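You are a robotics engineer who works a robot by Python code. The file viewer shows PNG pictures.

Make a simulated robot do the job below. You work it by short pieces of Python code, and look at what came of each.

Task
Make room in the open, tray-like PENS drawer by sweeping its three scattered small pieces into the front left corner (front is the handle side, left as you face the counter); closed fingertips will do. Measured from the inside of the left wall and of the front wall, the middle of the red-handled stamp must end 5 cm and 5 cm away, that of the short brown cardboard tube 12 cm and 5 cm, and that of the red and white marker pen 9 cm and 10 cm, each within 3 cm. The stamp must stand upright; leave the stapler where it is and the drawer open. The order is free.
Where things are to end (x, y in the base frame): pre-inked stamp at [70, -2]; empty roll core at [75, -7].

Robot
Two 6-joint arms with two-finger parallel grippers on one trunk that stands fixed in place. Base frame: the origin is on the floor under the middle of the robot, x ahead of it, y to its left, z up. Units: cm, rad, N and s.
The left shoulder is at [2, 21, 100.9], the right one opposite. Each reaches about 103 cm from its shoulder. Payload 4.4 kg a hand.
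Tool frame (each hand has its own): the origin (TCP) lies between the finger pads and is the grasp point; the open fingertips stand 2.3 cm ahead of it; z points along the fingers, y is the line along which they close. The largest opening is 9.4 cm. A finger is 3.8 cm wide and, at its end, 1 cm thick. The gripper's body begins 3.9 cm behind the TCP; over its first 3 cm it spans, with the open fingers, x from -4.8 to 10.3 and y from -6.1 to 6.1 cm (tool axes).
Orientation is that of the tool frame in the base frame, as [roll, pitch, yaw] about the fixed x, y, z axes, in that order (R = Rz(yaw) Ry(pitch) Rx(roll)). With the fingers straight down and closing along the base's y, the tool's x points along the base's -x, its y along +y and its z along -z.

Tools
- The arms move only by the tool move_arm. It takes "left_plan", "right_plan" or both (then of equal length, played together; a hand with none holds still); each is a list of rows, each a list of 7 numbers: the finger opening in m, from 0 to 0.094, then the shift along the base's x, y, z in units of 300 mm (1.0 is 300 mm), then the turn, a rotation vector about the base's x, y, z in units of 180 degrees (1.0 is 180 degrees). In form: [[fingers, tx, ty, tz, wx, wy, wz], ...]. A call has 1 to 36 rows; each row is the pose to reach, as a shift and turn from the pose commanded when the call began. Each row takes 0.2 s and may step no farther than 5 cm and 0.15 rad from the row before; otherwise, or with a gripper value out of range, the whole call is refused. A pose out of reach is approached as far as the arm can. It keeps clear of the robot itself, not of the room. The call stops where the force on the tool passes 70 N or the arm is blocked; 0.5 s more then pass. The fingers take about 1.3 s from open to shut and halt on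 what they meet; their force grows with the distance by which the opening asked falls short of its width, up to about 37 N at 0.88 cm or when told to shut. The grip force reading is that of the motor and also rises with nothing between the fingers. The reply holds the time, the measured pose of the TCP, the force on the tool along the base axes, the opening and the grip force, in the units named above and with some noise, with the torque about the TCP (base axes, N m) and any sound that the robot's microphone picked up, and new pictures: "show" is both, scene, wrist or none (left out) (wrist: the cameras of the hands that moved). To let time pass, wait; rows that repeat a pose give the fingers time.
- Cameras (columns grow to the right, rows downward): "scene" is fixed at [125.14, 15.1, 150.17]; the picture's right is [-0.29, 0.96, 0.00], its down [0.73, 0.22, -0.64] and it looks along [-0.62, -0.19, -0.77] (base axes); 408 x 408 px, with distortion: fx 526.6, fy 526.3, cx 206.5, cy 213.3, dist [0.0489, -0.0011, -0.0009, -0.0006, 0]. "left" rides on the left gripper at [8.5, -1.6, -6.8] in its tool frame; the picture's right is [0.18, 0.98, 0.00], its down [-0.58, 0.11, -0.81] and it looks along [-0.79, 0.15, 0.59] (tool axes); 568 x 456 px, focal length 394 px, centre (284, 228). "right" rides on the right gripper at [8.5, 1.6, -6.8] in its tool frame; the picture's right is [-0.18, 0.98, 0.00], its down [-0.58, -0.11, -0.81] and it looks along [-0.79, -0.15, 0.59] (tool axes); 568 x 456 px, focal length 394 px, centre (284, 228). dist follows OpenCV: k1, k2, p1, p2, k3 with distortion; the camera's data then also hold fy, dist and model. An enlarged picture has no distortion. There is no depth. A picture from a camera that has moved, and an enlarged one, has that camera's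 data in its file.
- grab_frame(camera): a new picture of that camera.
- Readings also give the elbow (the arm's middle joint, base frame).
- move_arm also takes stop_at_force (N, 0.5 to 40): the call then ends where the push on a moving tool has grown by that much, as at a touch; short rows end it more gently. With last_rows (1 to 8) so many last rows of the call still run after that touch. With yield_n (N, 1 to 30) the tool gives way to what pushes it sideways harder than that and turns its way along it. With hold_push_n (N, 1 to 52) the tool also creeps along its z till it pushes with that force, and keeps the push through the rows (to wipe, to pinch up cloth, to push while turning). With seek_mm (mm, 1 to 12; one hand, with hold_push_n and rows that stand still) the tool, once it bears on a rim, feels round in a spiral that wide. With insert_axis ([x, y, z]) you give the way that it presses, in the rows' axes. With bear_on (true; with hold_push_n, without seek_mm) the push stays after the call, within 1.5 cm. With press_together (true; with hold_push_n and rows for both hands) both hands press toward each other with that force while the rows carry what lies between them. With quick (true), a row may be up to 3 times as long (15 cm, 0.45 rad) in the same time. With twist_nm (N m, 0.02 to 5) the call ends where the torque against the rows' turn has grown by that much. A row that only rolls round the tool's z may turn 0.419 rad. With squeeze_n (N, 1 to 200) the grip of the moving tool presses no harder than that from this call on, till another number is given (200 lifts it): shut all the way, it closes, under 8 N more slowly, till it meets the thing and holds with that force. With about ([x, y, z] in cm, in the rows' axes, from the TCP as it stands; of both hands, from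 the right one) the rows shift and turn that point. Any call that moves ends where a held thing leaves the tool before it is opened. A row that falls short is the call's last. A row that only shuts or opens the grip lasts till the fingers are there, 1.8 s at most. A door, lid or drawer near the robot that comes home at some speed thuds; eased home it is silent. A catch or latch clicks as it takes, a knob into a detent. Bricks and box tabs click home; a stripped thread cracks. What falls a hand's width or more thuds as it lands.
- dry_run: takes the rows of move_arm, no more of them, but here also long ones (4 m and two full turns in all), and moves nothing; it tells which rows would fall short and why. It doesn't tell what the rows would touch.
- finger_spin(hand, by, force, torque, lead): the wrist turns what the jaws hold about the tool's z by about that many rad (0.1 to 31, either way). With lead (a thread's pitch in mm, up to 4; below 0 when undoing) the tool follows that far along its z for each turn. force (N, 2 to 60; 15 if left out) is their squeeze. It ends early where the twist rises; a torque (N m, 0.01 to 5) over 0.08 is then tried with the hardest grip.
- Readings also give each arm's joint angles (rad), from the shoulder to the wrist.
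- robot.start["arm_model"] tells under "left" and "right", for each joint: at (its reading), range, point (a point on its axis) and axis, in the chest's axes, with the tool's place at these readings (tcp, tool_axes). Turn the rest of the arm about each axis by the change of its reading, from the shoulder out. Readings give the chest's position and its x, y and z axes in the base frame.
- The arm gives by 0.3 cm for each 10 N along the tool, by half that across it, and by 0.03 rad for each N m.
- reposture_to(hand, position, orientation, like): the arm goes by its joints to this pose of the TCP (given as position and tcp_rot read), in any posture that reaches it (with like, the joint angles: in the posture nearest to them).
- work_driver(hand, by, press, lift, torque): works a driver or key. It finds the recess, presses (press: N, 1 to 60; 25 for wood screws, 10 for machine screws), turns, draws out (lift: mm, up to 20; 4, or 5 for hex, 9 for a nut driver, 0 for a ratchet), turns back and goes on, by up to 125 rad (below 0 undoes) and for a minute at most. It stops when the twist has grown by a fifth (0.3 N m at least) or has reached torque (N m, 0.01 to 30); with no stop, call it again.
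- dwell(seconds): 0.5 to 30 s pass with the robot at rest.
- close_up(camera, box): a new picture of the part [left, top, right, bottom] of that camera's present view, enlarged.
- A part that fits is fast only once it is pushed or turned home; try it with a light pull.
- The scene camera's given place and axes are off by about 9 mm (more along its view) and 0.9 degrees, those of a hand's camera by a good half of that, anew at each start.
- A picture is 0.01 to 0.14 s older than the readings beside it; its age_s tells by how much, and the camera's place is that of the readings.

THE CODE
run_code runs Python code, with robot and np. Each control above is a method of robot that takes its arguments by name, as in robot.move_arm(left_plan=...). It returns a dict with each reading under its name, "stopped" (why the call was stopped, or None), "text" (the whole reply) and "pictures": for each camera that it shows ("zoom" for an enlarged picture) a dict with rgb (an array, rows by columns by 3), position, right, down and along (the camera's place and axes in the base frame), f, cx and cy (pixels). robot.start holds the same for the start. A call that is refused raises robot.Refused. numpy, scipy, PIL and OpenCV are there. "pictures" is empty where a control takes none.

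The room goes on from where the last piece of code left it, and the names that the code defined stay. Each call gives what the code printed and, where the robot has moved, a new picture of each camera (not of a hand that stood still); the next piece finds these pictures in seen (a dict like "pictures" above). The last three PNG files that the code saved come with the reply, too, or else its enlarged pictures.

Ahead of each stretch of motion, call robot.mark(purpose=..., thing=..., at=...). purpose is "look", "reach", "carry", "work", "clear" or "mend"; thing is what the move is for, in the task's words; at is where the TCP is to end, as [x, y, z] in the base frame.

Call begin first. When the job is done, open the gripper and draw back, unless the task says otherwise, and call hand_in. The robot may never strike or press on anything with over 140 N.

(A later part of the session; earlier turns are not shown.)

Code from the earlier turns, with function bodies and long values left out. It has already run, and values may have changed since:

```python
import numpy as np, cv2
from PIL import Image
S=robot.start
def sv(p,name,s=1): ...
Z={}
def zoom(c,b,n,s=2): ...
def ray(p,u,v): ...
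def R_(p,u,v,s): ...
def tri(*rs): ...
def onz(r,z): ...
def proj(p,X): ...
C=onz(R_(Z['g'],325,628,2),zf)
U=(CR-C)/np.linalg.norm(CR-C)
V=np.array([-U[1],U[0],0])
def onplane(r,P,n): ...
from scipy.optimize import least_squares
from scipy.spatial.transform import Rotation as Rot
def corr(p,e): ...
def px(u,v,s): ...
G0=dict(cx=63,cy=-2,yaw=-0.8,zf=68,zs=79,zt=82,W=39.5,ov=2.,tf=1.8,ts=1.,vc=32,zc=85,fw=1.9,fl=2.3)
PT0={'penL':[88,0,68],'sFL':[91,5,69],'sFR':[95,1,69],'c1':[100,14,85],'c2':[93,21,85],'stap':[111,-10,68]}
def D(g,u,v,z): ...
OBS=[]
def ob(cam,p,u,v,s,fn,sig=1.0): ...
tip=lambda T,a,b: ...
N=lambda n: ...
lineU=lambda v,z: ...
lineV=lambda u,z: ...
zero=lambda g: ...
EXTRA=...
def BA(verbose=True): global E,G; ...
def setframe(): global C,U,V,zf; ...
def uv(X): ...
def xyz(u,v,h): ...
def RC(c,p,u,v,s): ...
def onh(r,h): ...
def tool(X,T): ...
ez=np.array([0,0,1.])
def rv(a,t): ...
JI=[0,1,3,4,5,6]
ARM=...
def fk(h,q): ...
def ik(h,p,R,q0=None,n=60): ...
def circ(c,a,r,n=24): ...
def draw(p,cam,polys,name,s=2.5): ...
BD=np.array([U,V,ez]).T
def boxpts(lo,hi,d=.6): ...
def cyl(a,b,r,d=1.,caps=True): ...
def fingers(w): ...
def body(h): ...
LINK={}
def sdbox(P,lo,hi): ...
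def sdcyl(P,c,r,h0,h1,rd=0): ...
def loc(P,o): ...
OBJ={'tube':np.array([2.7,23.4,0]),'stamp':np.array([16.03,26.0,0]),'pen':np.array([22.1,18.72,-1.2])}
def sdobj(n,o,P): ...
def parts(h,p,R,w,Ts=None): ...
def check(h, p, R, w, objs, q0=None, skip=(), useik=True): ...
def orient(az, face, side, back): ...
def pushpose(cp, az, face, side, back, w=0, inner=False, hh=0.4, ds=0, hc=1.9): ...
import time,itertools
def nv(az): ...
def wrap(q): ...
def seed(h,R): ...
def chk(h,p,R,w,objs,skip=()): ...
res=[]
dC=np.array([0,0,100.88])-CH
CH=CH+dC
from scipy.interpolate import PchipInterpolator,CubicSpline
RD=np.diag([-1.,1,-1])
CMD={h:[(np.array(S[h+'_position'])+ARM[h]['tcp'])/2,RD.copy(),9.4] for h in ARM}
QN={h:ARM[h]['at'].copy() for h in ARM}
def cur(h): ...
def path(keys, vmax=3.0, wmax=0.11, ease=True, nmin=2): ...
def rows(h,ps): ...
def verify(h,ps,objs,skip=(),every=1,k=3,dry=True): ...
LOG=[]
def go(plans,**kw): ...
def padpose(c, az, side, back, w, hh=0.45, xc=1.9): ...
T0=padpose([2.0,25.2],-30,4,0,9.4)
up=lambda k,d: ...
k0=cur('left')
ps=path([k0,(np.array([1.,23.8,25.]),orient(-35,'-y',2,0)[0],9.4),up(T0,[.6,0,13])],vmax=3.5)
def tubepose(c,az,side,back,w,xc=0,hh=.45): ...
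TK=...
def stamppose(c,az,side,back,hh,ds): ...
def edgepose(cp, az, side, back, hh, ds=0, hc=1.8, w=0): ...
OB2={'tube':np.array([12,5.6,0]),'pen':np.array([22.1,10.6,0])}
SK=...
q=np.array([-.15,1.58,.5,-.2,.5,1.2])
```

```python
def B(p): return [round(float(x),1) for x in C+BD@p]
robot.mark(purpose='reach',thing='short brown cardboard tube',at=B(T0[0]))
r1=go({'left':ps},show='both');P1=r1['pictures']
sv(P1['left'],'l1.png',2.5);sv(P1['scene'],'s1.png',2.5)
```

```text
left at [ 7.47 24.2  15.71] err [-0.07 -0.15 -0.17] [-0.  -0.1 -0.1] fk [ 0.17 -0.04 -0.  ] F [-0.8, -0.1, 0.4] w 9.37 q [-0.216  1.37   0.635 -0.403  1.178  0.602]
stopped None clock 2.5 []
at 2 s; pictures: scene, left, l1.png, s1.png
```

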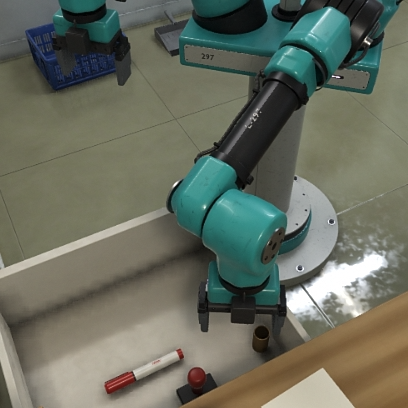

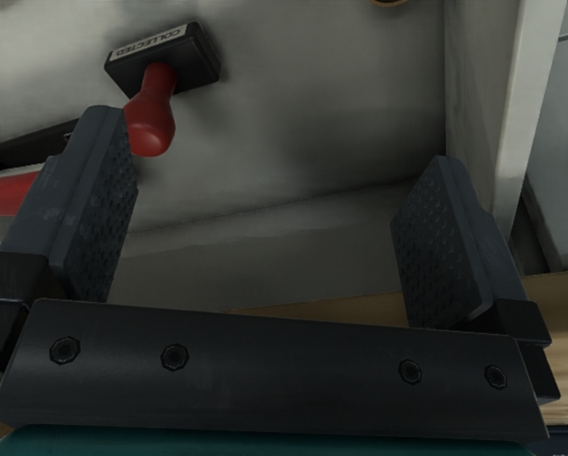

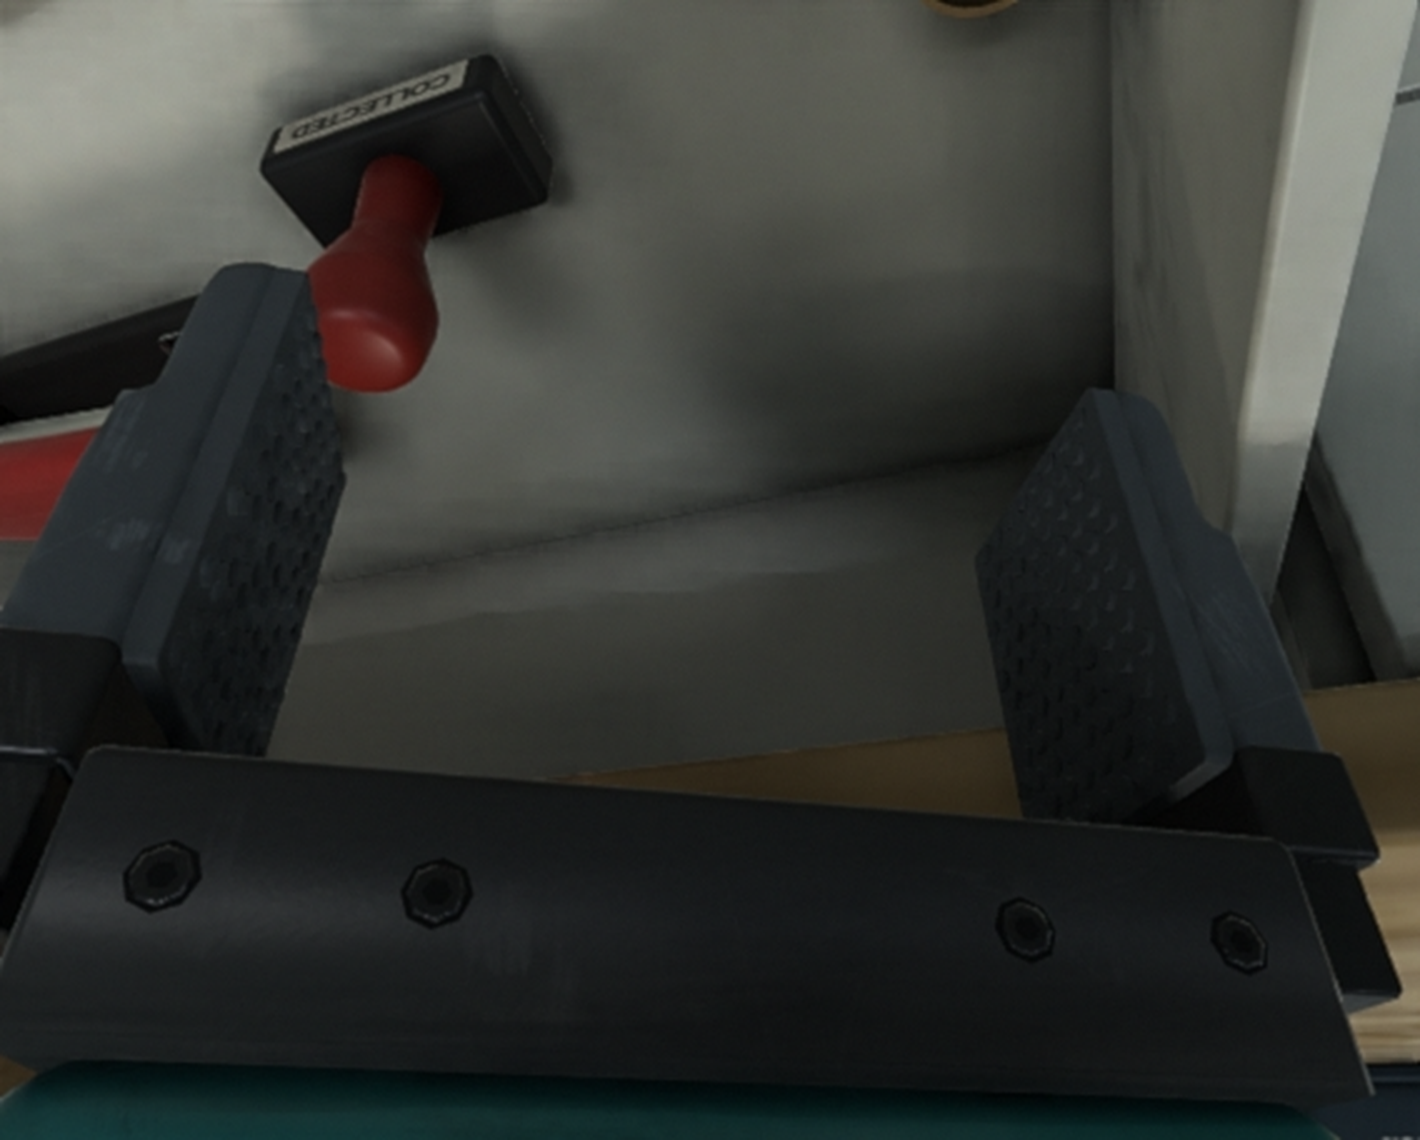

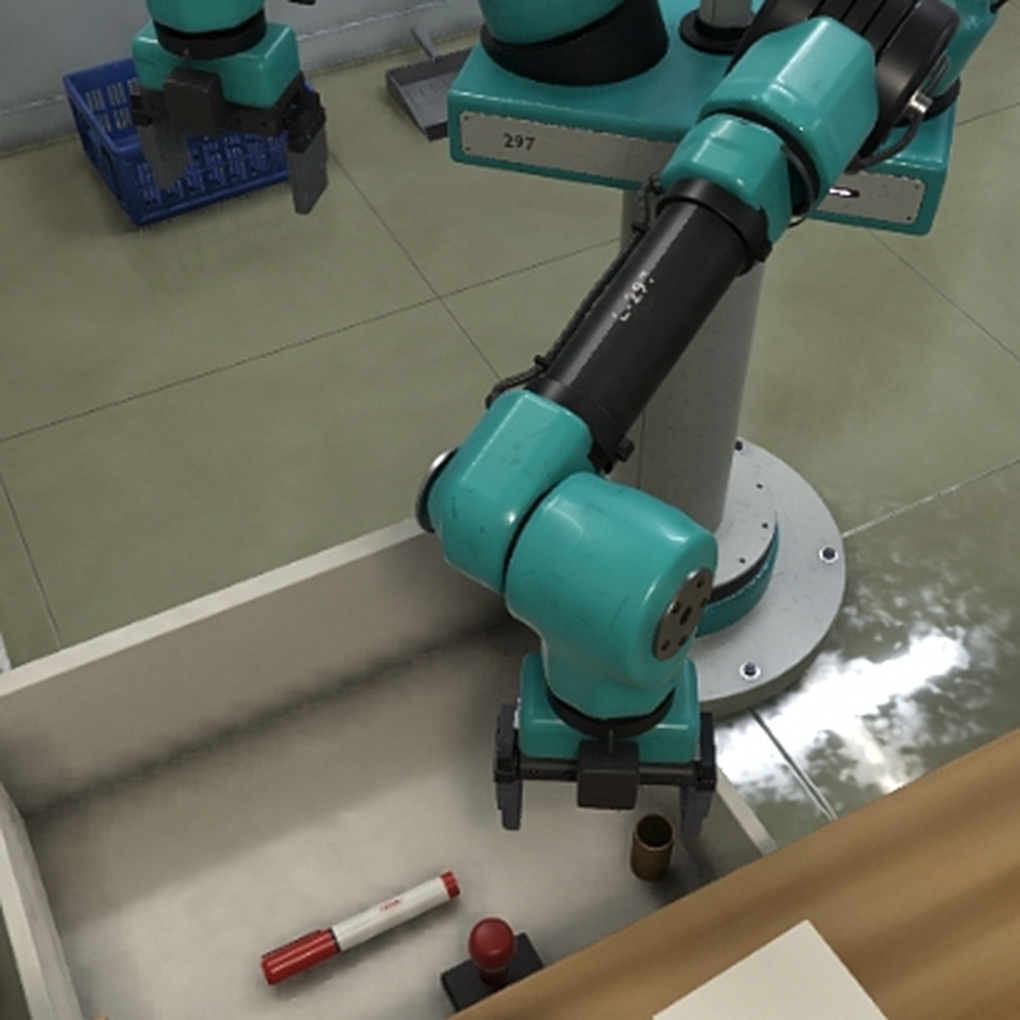

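```python
zoom('left',[80,0,280,170],'r',2)
zoom('scene',[190,265,300,360],'s',2.5)
zoom('left',[340,0,568,120],'t',2)
print(Z['r']['position'],P1['left']['position'],Z['t']['position'])
for i in range(4):
    g=robot.grab_frame(camera='left');print(g['pictures']['left']['position'],g['pictures']['left']['along'],g.get('left_position'),g.get('clock'))
```

```text
r 1056.7 563.0 611.6 (456, 568, 3)
s 1955.4 61.3 -163.7 (408, 408, 3)
t 981.4 -139.5 568.0 (456, 568, 3)
[77.44  5.32 89.63] [77.44  5.32 89.63] [77.44  5.32 89.63]
[77.44  5.32 89.63] [ 0.7751  0.3365 -0.5347] None None
[77.44  5.32 89.63] [ 0.7751  0.3365 -0.5347] None None
[77.44  5.32 89.63] [ 0.7751  0.3365 -0.5347] None None
[77.44  5.32 89.63] [ 0.7751  0.3365 -0.5347] None None
at 2 s; pictures: zr.png, zs.png, zt.png
```

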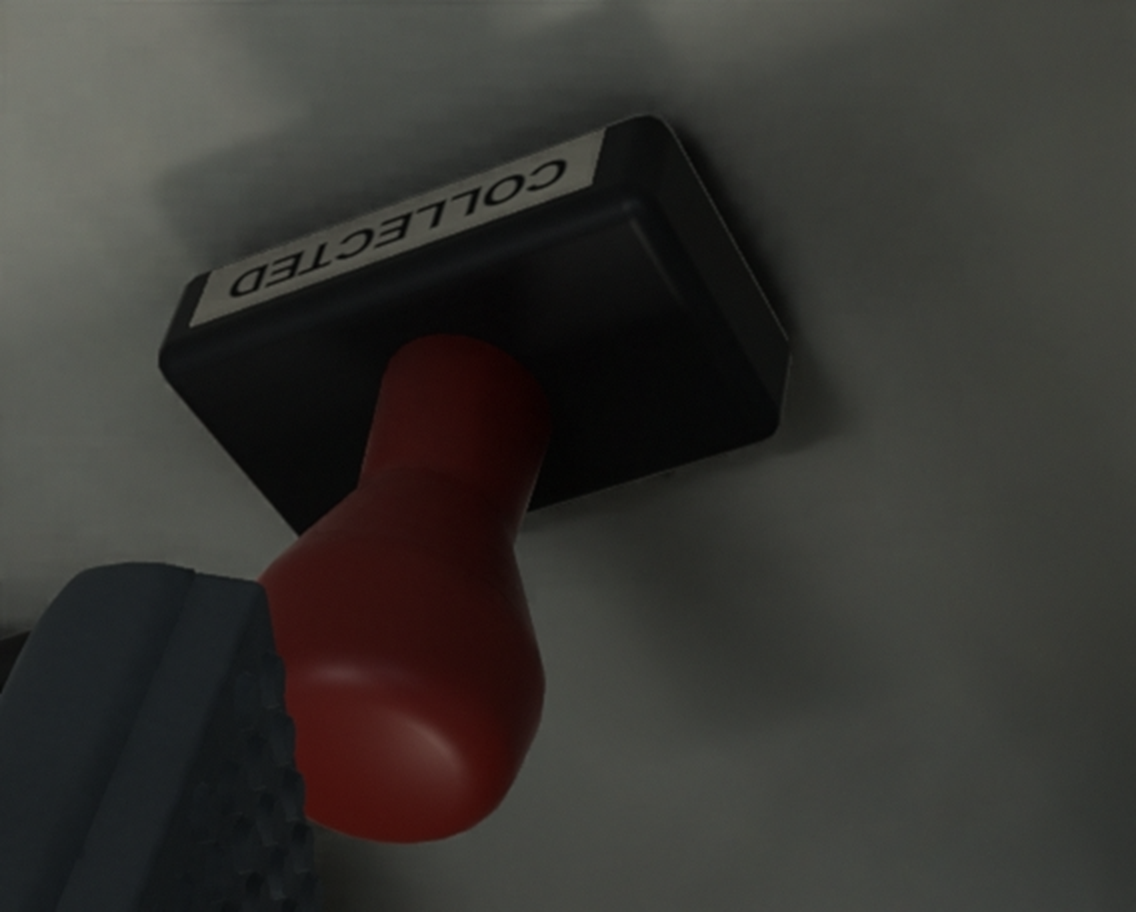

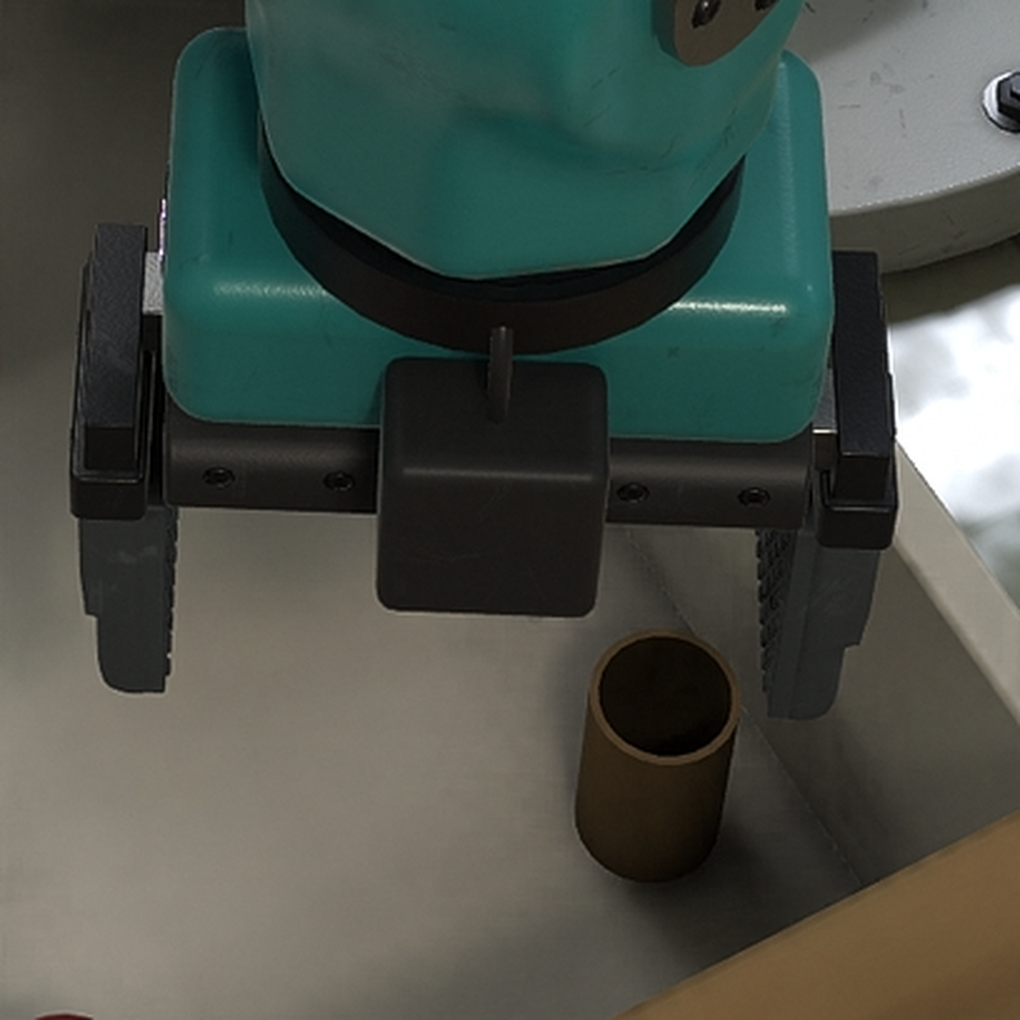

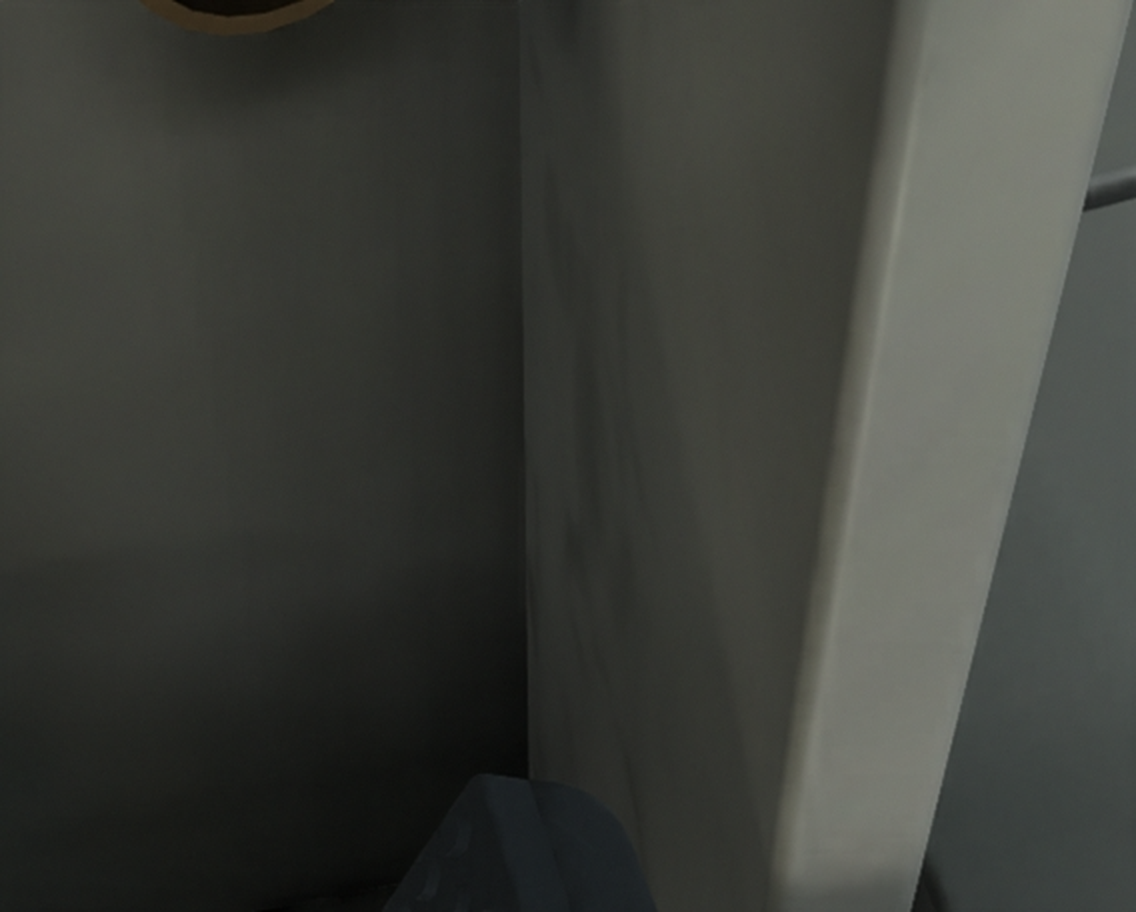

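```python
def pose(r,h): return np.array(r[h+'_position']),Rot.from_euler('xyz',r[h+'_tcp_rot']).as_matrix()
for r in (S,r1):
    P,R=pose(r,'left');print(R.T@(r['pictures']['left']['position']-P), R.T@(r['pictures']['left']['position']-fk('left',np.array(r['left_joint angles'])[JI])[0]))
P_1,R_1=pose(r1,'left');P_1=(P_1+fk('left',QN['left'])[0])/2
PT0.update(lA=[90,5,69],lB=[90,5,68],lC=[93,1,69])
ob('left',Z['r'],592,184,2,N('lA'),1.5);ob('left',Z['r'],606,128,2,N('lB'),1.5);ob('left',Z['r'],189,326,2,N('lC'),1.5)
ob('left',Z['e'],331,350,2,N('lA'),1);ob('left',Z['e'],340,334,2,N('lB'),1);ob('left',Z['e'],224,431,2,N('lC'),1)
ob('right',Z['f'],1033,259,2,N('lA'),1);ob('right',Z['f'],1016,227,2,N('lB'),1)
ob('left',Z['r'],630,205,2,N('sFL'),4);ob('left',Z['r'],163,362,2,N('sFR'),4)
ob('scene',Z['s'],163,692,2.5,lambda g:P_1+R_1@[-g['fw'],-4.7,g['fl']],2);ob('scene',Z['s'],769,716,2.5,lambda g:P_1+R_1@[-g['fw'],4.7,g['fl']],2)
ob('left',Z['t'],520,30,2,lineV(zero,'zf'),1.5);ob('left',Z['t'],528,770,2,lineV(zero,'zf'),1.5)
ob('left',Z['t'],908,0,2,lineV(zero,'zs'),4);ob('left',Z['t'],783,850,2,lineV(zero,'zs'),3)
ob('left',Z['t'],1133,0,2,lineV(lambda g:-g['ts'],'zs'),4);ob('left',Z['t'],925,850,2,lineV(lambda g:-g['ts'],'zs'),3)
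Cold,BDold=C.copy(),BD.copy()
BA();setframe();BD=np.array([U,V,ez]).T
print('tube',onh(RC('scene',Z['d'],667,281,2),0),[onh(RC('scene',Z['d'],680,184,2),h) for h in (4,4.5,5)])
print('rim from hand',[[onh(RC('left',Z['t'],*a,2),h)[:2] for a in [(141,0),(230,35),(335,0)]] for h in (4.5,)])
print([uv(G[k]) for k in ('lA','lB','lC','sFL','sFR','penL')],onh(RC('left',Z['r'],778,432,2),1.8),onh(RC('left',Z['r'],530,512,2),1.8),onh(RC('left',Z['r'],298,535,2),1.8),onh(RC('left',Z['r'],791,345,2),.3))
```

```text
[ 8.44935162 -1.59754875 -6.92905442] [ 8.51816492 -1.58567106 -6.90932825]
[ 8.47015512 -1.88644321 -6.87627838] [ 8.52192607 -1.71594915 -6.88499898]
  big 35 right [2.7]
  big 53 left [ 0.4 -2.2]
  big 54 left [-0.2  2.4]
  big 59 scene [ 1.9 -0.1]
cost 33.804273012628094
scene [ 0.91 -0.67 -0.78] [ 0.89 -0.11  0.69]
left [ 0.33 -0.59 -0.81] [-0.06 -0.18 -0.19]
right [ 0.18 -0.05 -0.43] [0.54 0.48 0.02]
cx 63.066 0.07
cy -2.027 0.06
yaw -0.811 0.0
zf 67.668 0.15
zs 78.645 0.12
zt 81.455 0.12
W 39.951 0.1
ov 2.091 0.07
tf 1.748 0.09
ts 1.111 0.05
vc 32.757 0.1
zc 84.792 0.13
fw 1.869 0.05
fl 2.292 0.09
penL [87.36  -0.164 68.629] [0.09 0.08 0.17]
sFL [89.937  5.427 69.656] [0.08 0.06 0.14]
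sFR [93.904  1.201 69.639] [0.09 0.07 0.15]
c1 [98.843 14.848 84.827] [0.08 0.07 0.13]
c2 [91.47  21.599 84.832] [0.1  0.07 0.13]
stap [109.264  -9.148  68.192] [0.5  0.24 0.4 ]
lA [90.049  4.998 69.465] [0.09 0.06 0.17]
lB [90.058  4.985 68.504] [0.09 0.06 0.17]
lC [93.785  1.295 69.011] [0.18 0.08 0.24]
tube [ 2.68 23.38  0.  ] [array([ 2.49, 23.1 ,  4.  ]), array([ 2.66, 23.32,  4.5 ]), array([ 2.84, 23.53,  5.  ])]
rim from hand [[array([ 3.87, 24.32]), array([ 3.19, 24.87]), array([ 2.3 , 24.86])]]
[array([13.5, 24.4,  1.8]), array([13.52, 24.39,  0.84]), array([18.76, 24.55,  1.34]), array([13.11, 24.61,  1.99]), array([18.91, 24.57,  1.97]), array([15.39, 18.89,  0.96])] [13.09 27.63  1.8 ] [16.36 27.67  1.8 ] [19.17 27.07  1.8 ] [13.08 27.58  0.3 ]
at 2 s; pictures: none, as the robot has not moved
```

```python
del OBS[54]
EXTRA.append(lambda g:(g['lC'][2]-g['lA'][2])/.02)
G0.update(tu=2.7,tv=23.4,th=4.6,tr=1.35)
ob('scene',Z['d'],667,281,2,lambda g:D(g,g['tu'],g['tv'],g['zf']),1.5);ob('scene',Z['d'],680,184,2,lambda g:D(g,g['tu'],g['tv'],g['zf']+g['th']),1.)
for i,(a,t) in enumerate([((141,0),.55),((230,35),1.2),((335,0),1.9)]):
    G0['ta%d'%i]=t
    ob('left',Z['t'],*a,2,(lambda i:lambda g:D(g,g['tu']+g['tr']*np.cos(g['ta%d'%i]),g['tv']+g['tr']*np.sin(g['ta%d'%i]),g['zf']+g['th']))(i),2)
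EXTRA.append(lambda g:(g['tr']-1.35)/.02)
BA();setframe();BD=np.array([U,V,ez]).T
print([uv(G[k]) for k in ('lA','lB','lC','sFL','sFR','penL')])
def stampwire(o,hb=2.05):
    a=np.radians(o[2]);M=np.array([[np.cos(a),-np.sin(a)],[np.sin(a),np.cos(a)]]);pl=[]
    for h in (0.2,hb): pl.append(([xyz(*(o[:2]+M@[x*3.05,y*1.6]),h) for x,y in [(1,1),(1,-1),(-1,-1),(-1,1)]],(0,255,0)))
    for h,r in [(hb,.85),(3.8,.7),(6.3,1.45),(7.6,.95)]: pl.append((circ(xyz(*o[:2],h),ez,r),(255,255,0)))
    return pl
OBJ['stamp']=np.array([16.02,26.03,0.])
draw(Z['r'],'left',stampwire(OBJ['stamp']),'o1.png',2);draw(Z['d'],'scene',stampwire(OBJ['stamp']),'o2.png',2)
def dots(p,cam,h,q,w,name,s=2.5,keys=None):
    im=np.array(Image.fromarray(p['rgb']).resize((int(p['rgb'].shape[1]*s),int(p['rgb'].shape[0]*s)),Image.LANCZOS));cq=corr(p,E[cam])
    P,R,Ts=fk(h,q);d=parts(h,BD.T@(P-C),BD.T@R,w,Ts)
    for i,k in enumerate(keys or d):
        for X in d[k]: cv2.circle(im,tuple(int(v) for v in ((proj(cq,C+BD@X)+.5)*s).round()),1,[(255,0,0),(255,255,0),(255,0,255)][i%3],-1)
    Image.fromarray(im).save(name)
p=robot.close_up(camera='scene',box=[140,120,340,340])['pictures']['zoom'];dots(p,'scene','left',QN['left'],9.4,'o3.png',keys=['w5','w4','fore'])
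```

```text
big 35 right [2.8]
  big 58 scene [ 1.9 -0.1]
cost 29.040313475317394
scene [ 0.89 -0.66 -0.8 ] [ 0.89 -0.1   0.69]
left [ 0.31 -0.56 -0.83] [ 0.08 -0.13 -0.17]
right [ 0.19 -0.06 -0.42] [ 0.57  0.44 -0.04]
cx 63.041 0.07
cy -2.031 0.06
yaw -0.81 0.0
zf 67.663 0.15
zs 78.604 0.12
zt 81.421 0.12
W 39.967 0.1
ov 2.096 0.07
tf 1.75 0.09
ts 1.117 0.05
vc 32.766 0.1
zc 84.726 0.13
fw 1.873 0.05
fl 2.297 0.09
tu 2.75 0.04
tv 23.437 0.06
th 4.736 0.11
tr 1.351 0.02
ta0 0.579 0.04
ta1 1.23 0.03
ta2 1.893 0.03
penL [87.321 -0.186 68.529] [0.09 0.08 0.18]
sFL [89.918  5.414 69.576] [0.08 0.06 0.15]
sFR [93.883  1.186 69.558] [0.09 0.07 0.15]
c1 [98.825 14.851 84.756] [0.08 0.07 0.13]
c2 [91.451 21.605 84.767] [0.1  0.07 0.13]
stap [109.247  -9.157  68.079] [0.5  0.24 0.4 ]
lA [90.043  4.982 69.385] [0.09 0.05 0.17]
lB [90.05   4.968 68.421] [0.09 0.06 0.17]
lC [93.474  1.346 69.385] [0.11 0.06 0.17]
[array([13.53, 24.4 ,  1.72]), array([13.55, 24.39,  0.76]), array([18.53, 24.38,  1.72]), array([13.13, 24.6 ,  1.91]), array([18.93, 24.56,  1.9 ]), array([15.4 , 18.86,  0.87])]
at 2 s; pictures: o1.png, o2.png, o3.png
```

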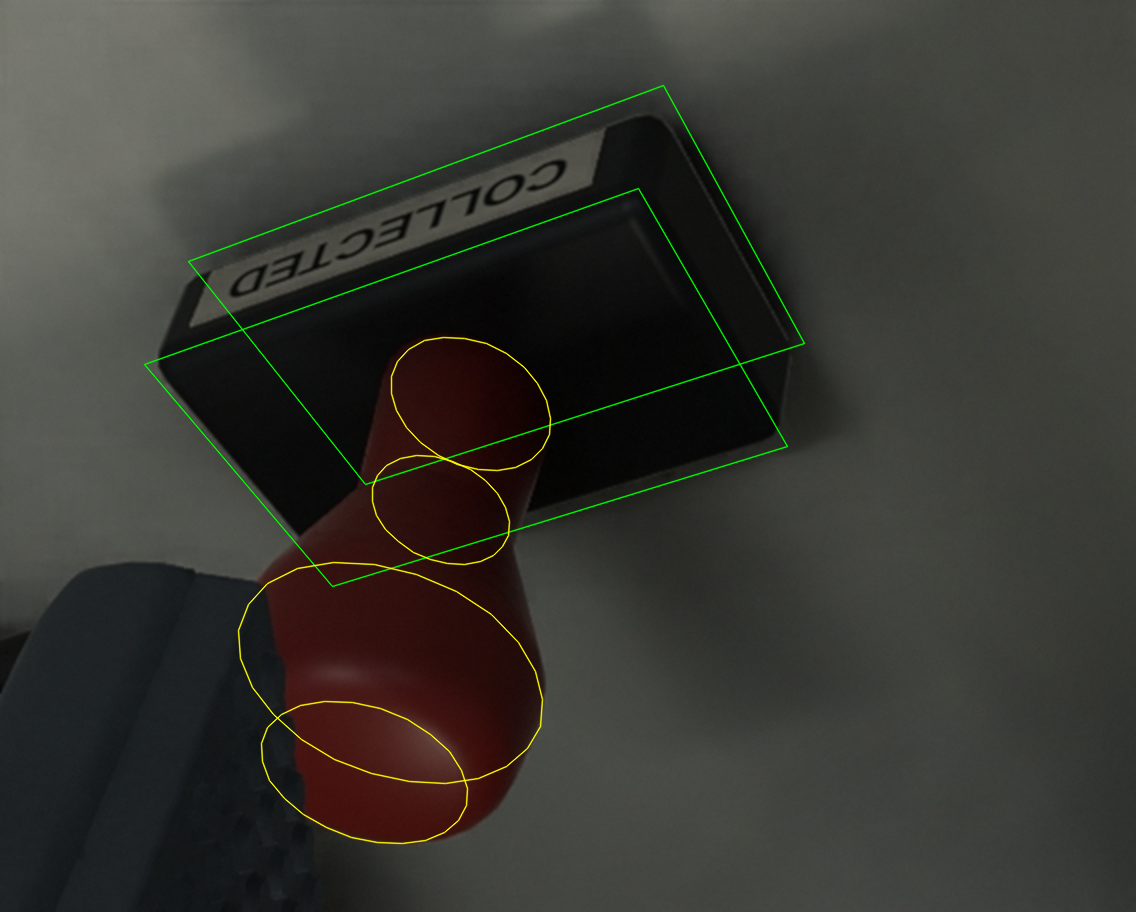

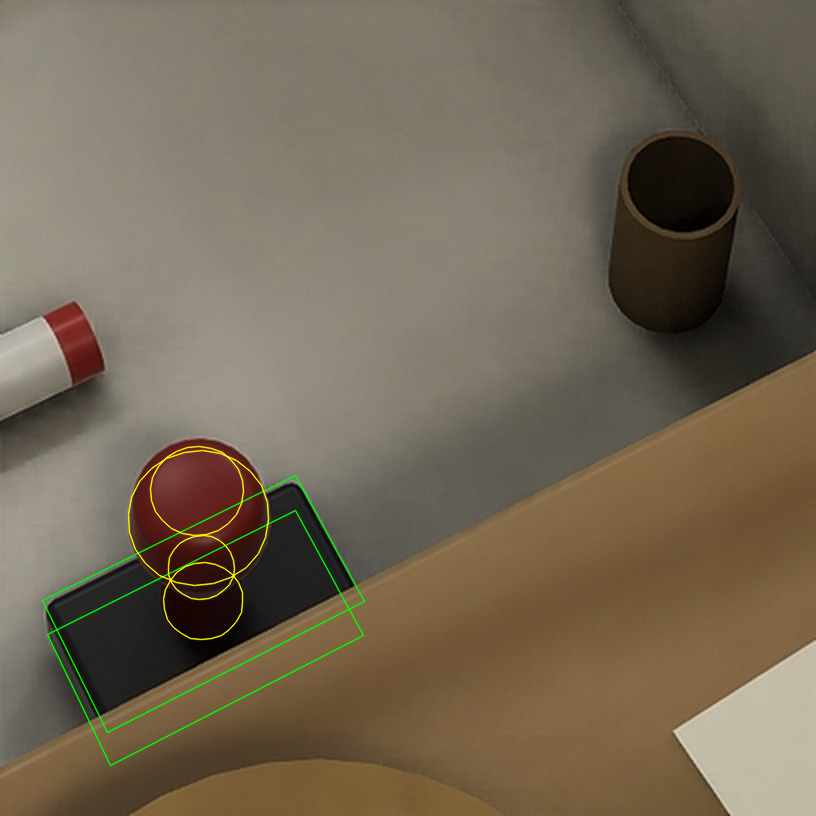

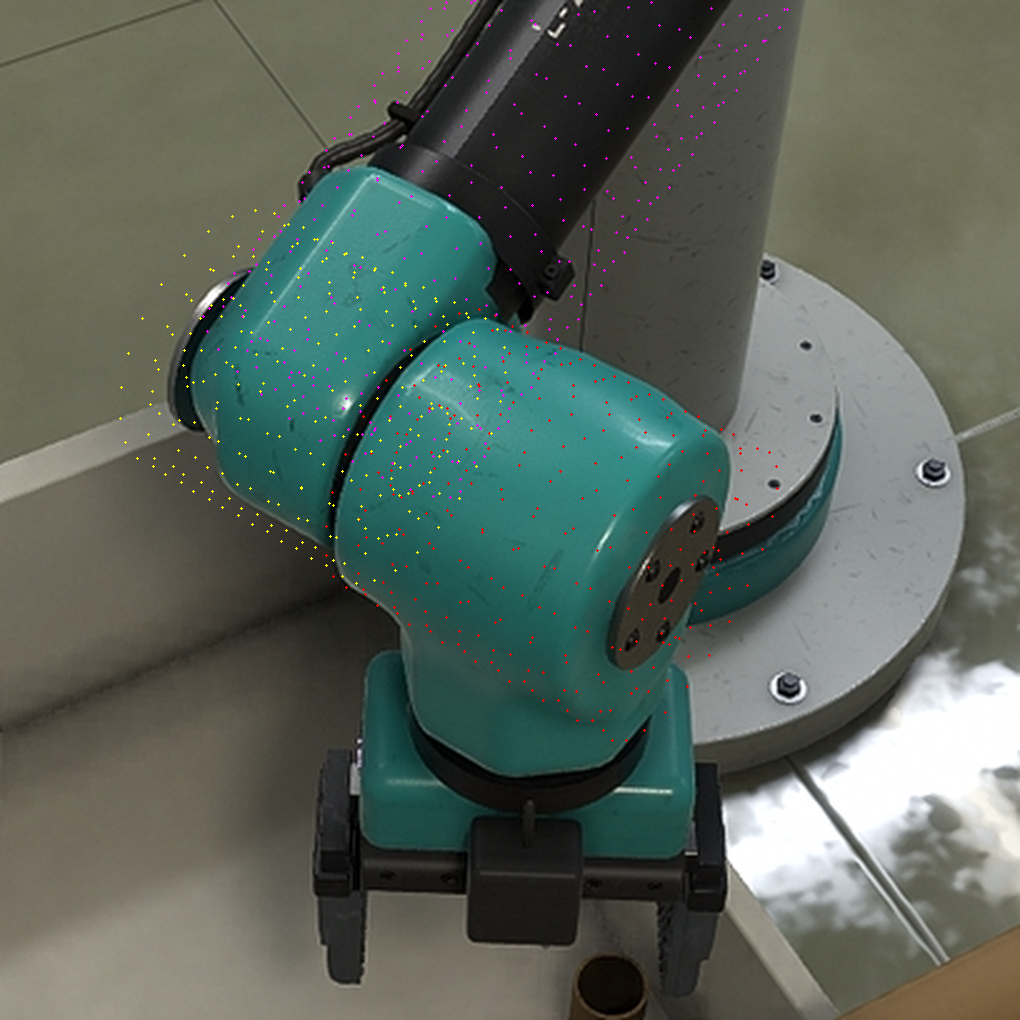

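```python
OBJ['tube']=np.array([2.75,23.44,0])
T0=padpose([2.1,25.35],-30,4,0,9.4,hh=.55)
ps=path([cur('left'),up(T0,[.25,0,5.3])],vmax=2.2)
verify('left',ps,OBJ)
r2=go({'left':ps},show='both');P2=r2['pictures']
def tubewire(c): return [(circ(xyz(c[0],c[1],h),ez,1.35),(0,255,0)) for h in (0,4.73)]
def wallwire(): return [([xyz(0,v,h) for v in np.arange(0,40,2.)],(255,0,0)) for h in (0,10.95)]+[([xyz(u,0,h) for u in np.arange(0,40,2.)],(255,0,0)) for h in (0,13.76)]
draw(P2['left'],'left',tubewire(OBJ['tube'])+wallwire()+stampwire(OBJ['stamp']),'o1.png',2.5)
```

```text
0 [ 7.5 24.3 15.3] 9.4 [-0.21  1.38  0.63 -0.41  1.18  0.6 ]  f+/Lwall 2.5 f+/counter 3.6 rail/counter 4.4
1 [ 7.5 24.4 14. ] 9.4 [-0.21  1.39  0.63 -0.41  1.16  0.6 ]  f+/Lwall 1.7 f+/counter 3.6 box/counter 3.8
2 [ 7.4 24.4 12.1] 9.4 [-0.2   1.41  0.63 -0.41  1.14  0.6 ]  f+/Lwall 1.3 box/counter 3.4 teal/counter 3.5
3 [ 7.3 24.5 10.2] 9.4 [-0.19  1.44  0.62 -0.42  1.12  0.6 ]  f+/Lwall 1.2 f-/stamp 2.6 f+/tube 3.2
4 [ 7.3 24.5  8.8] 9.4 [-0.18  1.46  0.61 -0.42  1.11  0.6 ]  f+/Lwall 0.9 f+/tube 1.9 rail/Lwall 2.3
5 [ 7.3 24.5  8.3] 9.4 [-0.18  1.47  0.6  -0.42  1.11  0.6 ]  f+/Lwall 0.9 f+/tube 1.4 rail/Lwall 1.9
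every row is in reach
left at [ 7.37 24.62  8.26] err [ 0.08  0.12 -0.02] [-0.  -0.1 -0.1] fk [-0.07 -0.19 -0.09] F [0.4, -0.9, 0.3] w 9.37 q [-0.18   1.47   0.599 -0.417  1.108  0.597]
stopped None clock 4.0 []
at 4 s; pictures: scene, left, o1.png
```

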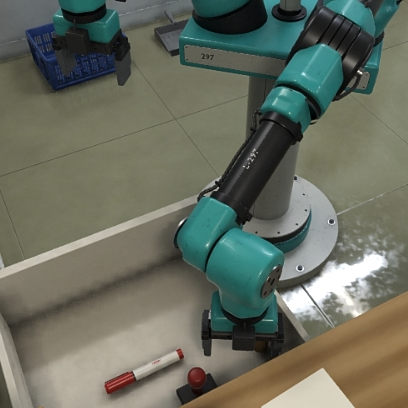

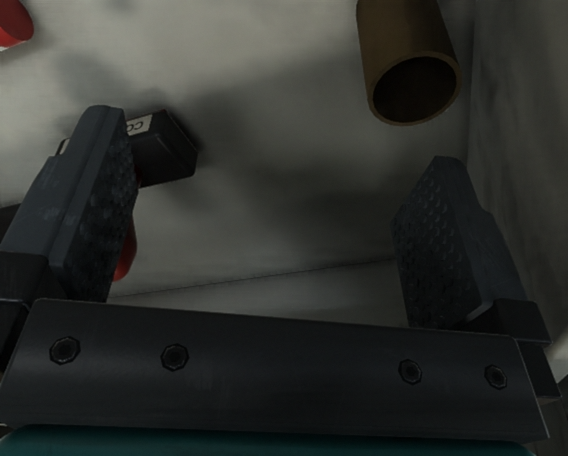

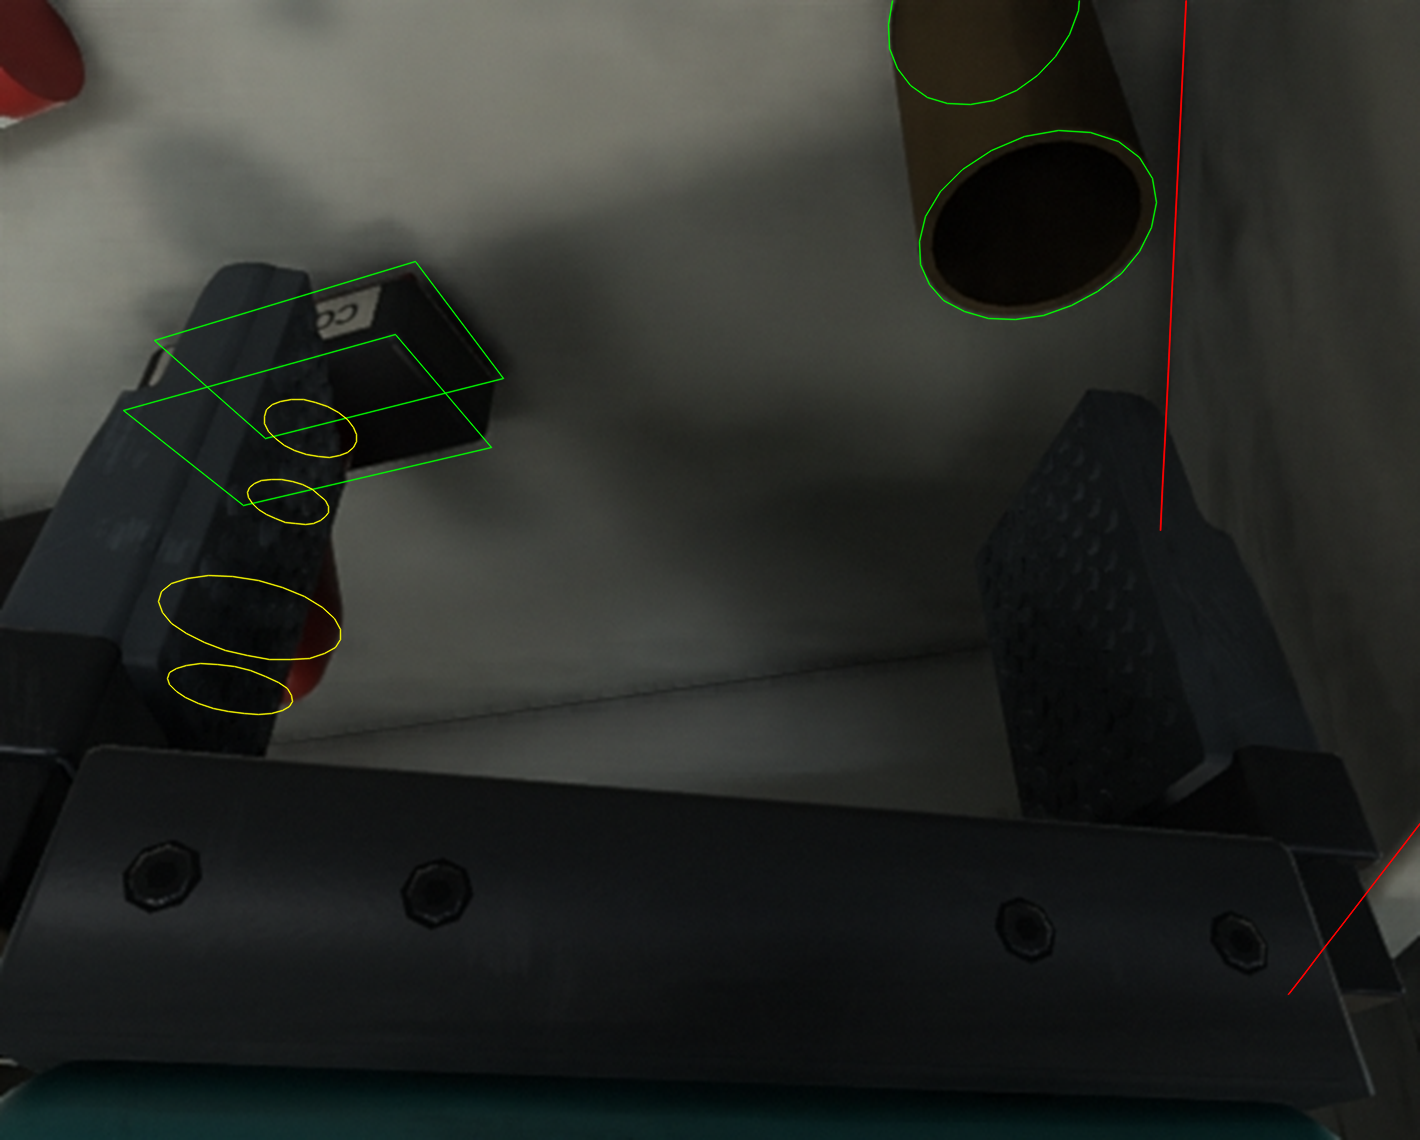

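```python
ps=path([cur('left'),T0],vmax=1.,ease=False)
r=go({'left':ps},stop_at_force=6)
if not r['stopped']:
    TE=tubepose((12,5.4),-90,-5,14,4.6)
    robot.mark(purpose='work',thing='short brown cardboard tube',at=B(TE[0]))
    ps=path([cur('left'),padpose([2.1,20.8],-30,1,1,9.4,hh=.55)],vmax=.5)
    verify('left',ps,OBJ,skip=['tube'],every=3,dry=False)
    r=go({'left':ps},stop_at_force=6,show='both')
    draw(r['pictures']['left'],'left',wallwire(),'o1.png',2.5)
```

```text
left at [ 6.98 24.5   2.97] err [-0.06 -0.   -0.01] [-0.  -0.1 -0.1] fk [-0.04  0.07  0.04] F [0.2, 0.8, -0.5] w 9.37 q [-0.155  1.552  0.543 -0.426  1.073  0.588]
stopped None clock 6.5 []
0 [ 7.  24.4  3. ] 9.4 [-0.16  1.55  0.54 -0.42  1.07  0.59]  f+/Lwall 0.6 teal/Lwall 0.9 cam/Lwall 0.9
3 [ 7. 23.  3.] 9.4 [-0.17  1.52  0.63 -0.42  1.04  0.62]  f+/Lwall 0.6 teal/Lwall 0.9 cam/Lwall 1.0
6 [ 7.1 21.6  3. ] 9.4 [-0.18  1.49  0.71 -0.41  1.01  0.64]  f+/Lwall 0.7 teal/Lwall 1.0 cam/Lwall 1.0
9 [ 7.1 20.2  3. ] 9.4 [-0.19  1.47  0.76 -0.41  0.99  0.66]  f+/Lwall 0.7 teal/Lwall 1.0 cam/Lwall 1.1
10 [ 7.1 20.1  3. ] 9.4 [-0.19  1.47  0.77 -0.4   0.99  0.66]  f+/Lwall 0.7 teal/Lwall 1.0 cam/Lwall 1.1
left at [ 7.14 20.11  3.05] err [0.07 0.03 0.06] [ 0.4 -0.  -0.3] fk [ 0.01  0.   -0.01] F [0.1, 0.5, 0.3] w 9.37 q [-0.192  1.464  0.773 -0.408  0.984  0.665]
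stopped None clock 9.1 []
at 9 s; pictures: scene, left, o1.png
```

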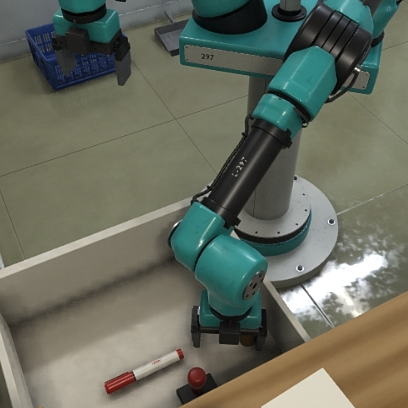

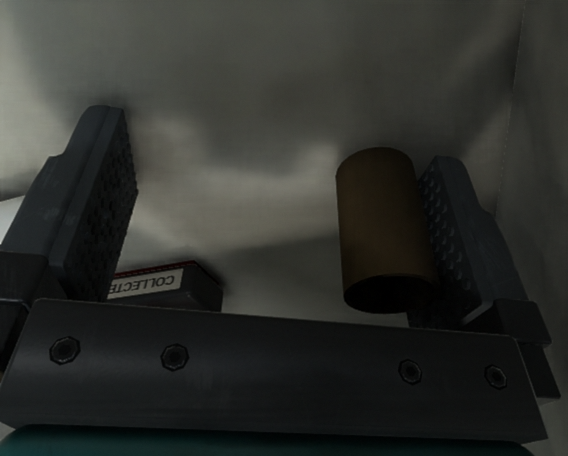

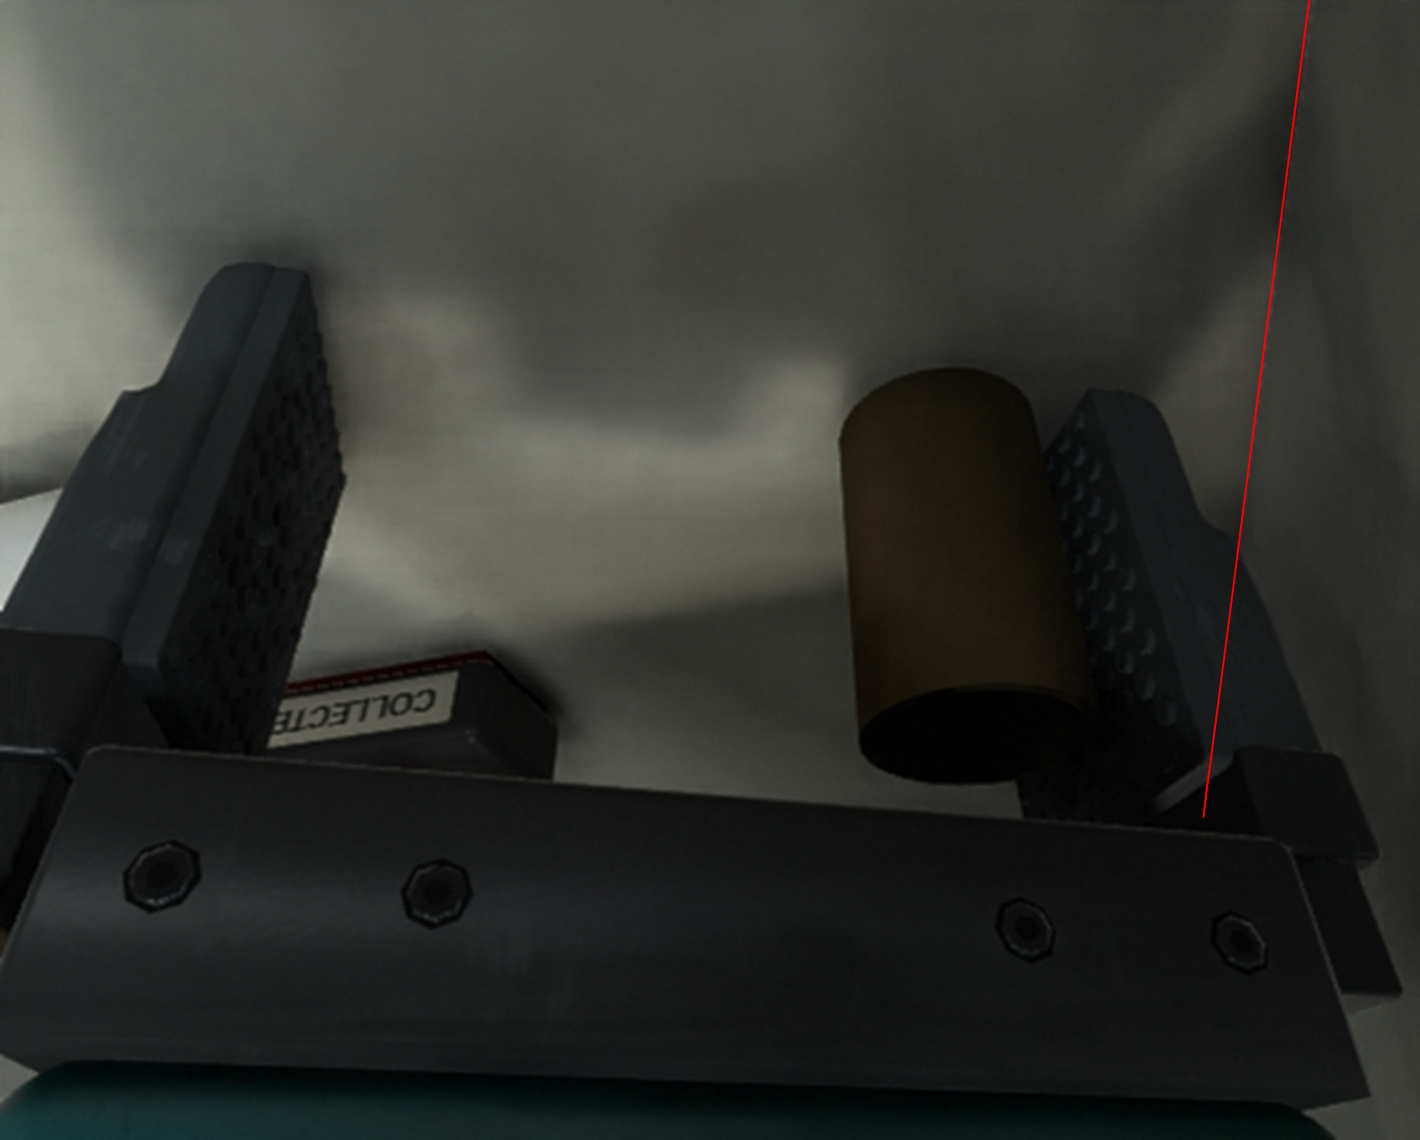

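```python
def fitcirc(pic,cam,pts,h,s=2.5,rad=1.35):
    Q=np.array([onh(RC(cam,pic,*a,s),h)[:2] for a in pts]);o=uv(pic['position'])[:2];d=Q.mean(0)-o
    f=least_squares(lambda c:np.linalg.norm(Q-c,axis=1)-rad,Q.mean(0)+.3*d/np.linalg.norm(d));return f.x,f.fun.round(2)
r3=r;pic=r['pictures']['left']
ct,e=fitcirc(pic,'left',[(860,740),(960,783),(1100,722),(980,683)],4.73);cb,e2=fitcirc(pic,'left',[(841,430),(880,388),(950,367),(1010,385)],0)
print(ct,e,cb,e2);p,R,w=cur('left');print('tool',R.T@(np.r_[ct,1]-p))
def arc(c0,az0,az1,rad,n):
    out=[]
    for a in np.linspace(az0,az1,n+1)[1:]:
        s=np.sign(az1-az0);out.append((np.array(c0)+rad*s*(nv(a-90)-nv(az0-90)),a))
    return out
xc=(R.T@(np.r_[ct,1]-p))[0];rad=(12.1-ct[0])/.5
A=arc(ct,-30,-90,rad,6)
TKs=[tubepose(c,a,s,b,w,xc*k,.5) for (c,a),s,b,w,k in zip(A,(0,-2,-3,-4,-4,-4),(1.5,2.5,4,6,9,12),(9.4,9,8.3,7.4,6.3,5.2),(.5,.2,0,0,0,0))]
print(A)
ps=path([cur('left')]+TKs[:4],vmax=.8)
verify('left',ps,{k:OBJ[k] for k in('pen','stamp')},every=2,dry=False)
```

```text
[ 4.18858977 21.63785883] [-0.03 -0.07 -0.04 -0.06] [ 4.21618193 21.80683385] [ 0.   -0.02  0.02 -0.01]
tool [0.12325836 3.30283553 1.92359796]
[(array([ 6.44789248, 20.05587804]), np.float64(-40.0)), (array([ 8.39816323, 18.10560729]), np.float64(-50.0)), (array([ 9.98014402, 15.84630457]), np.float64(-60.0)), (array([11.14576717, 13.34661766]), np.float64(-70.0)), (array([11.8596158 , 10.68249828]), np.float64(-80.0)), (array([12.1       ,  7.93489434]), np.float64(-90.0))]
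0 [ 7.2 19.9  3. ] 9.4 [-0.19  1.47  0.76 -0.4   0.99  0.65]  f+/Lwall 0.9 cam/Lwall 1.1 teal/Lwall 1.2
2 [ 8.2 19.   3. ] 9.4 [-0.21  1.49  0.73 -0.39  1.02  0.57]  cam/Lwall 1.4 f-/pen 1.5 f+/Lwall 1.9
4 [ 9.2 17.8  3. ] 9.4 [-0.22  1.51  0.68 -0.36  1.05  0.47]  cam/Lwall 1.7 f-/pen 2.2 f+/Lwall 3.2
6 [10.1 16.5  3. ] 9.2 [-0.24  1.54  0.62 -0.33  1.11  0.36]  cam/Lwall 1.9 f-/pen 3.6 teal/Lwall 4.3
8 [10.8 15.1  3.2] 8.8 [-0.26  1.56  0.59 -0.31  1.14  0.25]  cam/Lwall 2.0 f-/pen 5.3 teal/Lwall 5.3
10 [11.4 13.7  3.2] 8.3 [-0.27  1.56  0.58 -0.29  1.16  0.14]  cam/Lwall 2.1 f+/pen 4.4 box/pen 5.5
12 [11.8 12.2  3.4] 7.7 [-0.29  1.57  0.57 -0.27  1.19  0.03]  cam/Lwall 2.1 f+/pen 3.7 cam/front 5.1
14 [12.  11.4  3.4] 7.4 [-0.3   1.57  0.57 -0.26  1.2  -0.03]  cam/Lwall 2.1 f+/pen 3.6 cam/front 5.0
at 9 s; pictures: none, as the robot has not moved
```

```python
r=go({'left':ps},show='both');r4=r
draw(r['pictures']['left'],'left',wallwire()+tubewire(A[3][0]),'o1.png',2.5)
```

```text
left at [12.02 11.35  3.45] err [ 0.01 -0.09  0.04] [0.1 0.1 0. ] fk [ 0.02  0.03 -0.06] F [-0.1, -0.1, -0.8] w 7.34 q [-0.297  1.573  0.571 -0.258  1.203 -0.028]
stopped None clock 12.5 []
at 13 s; pictures: scene, left, o1.png
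```

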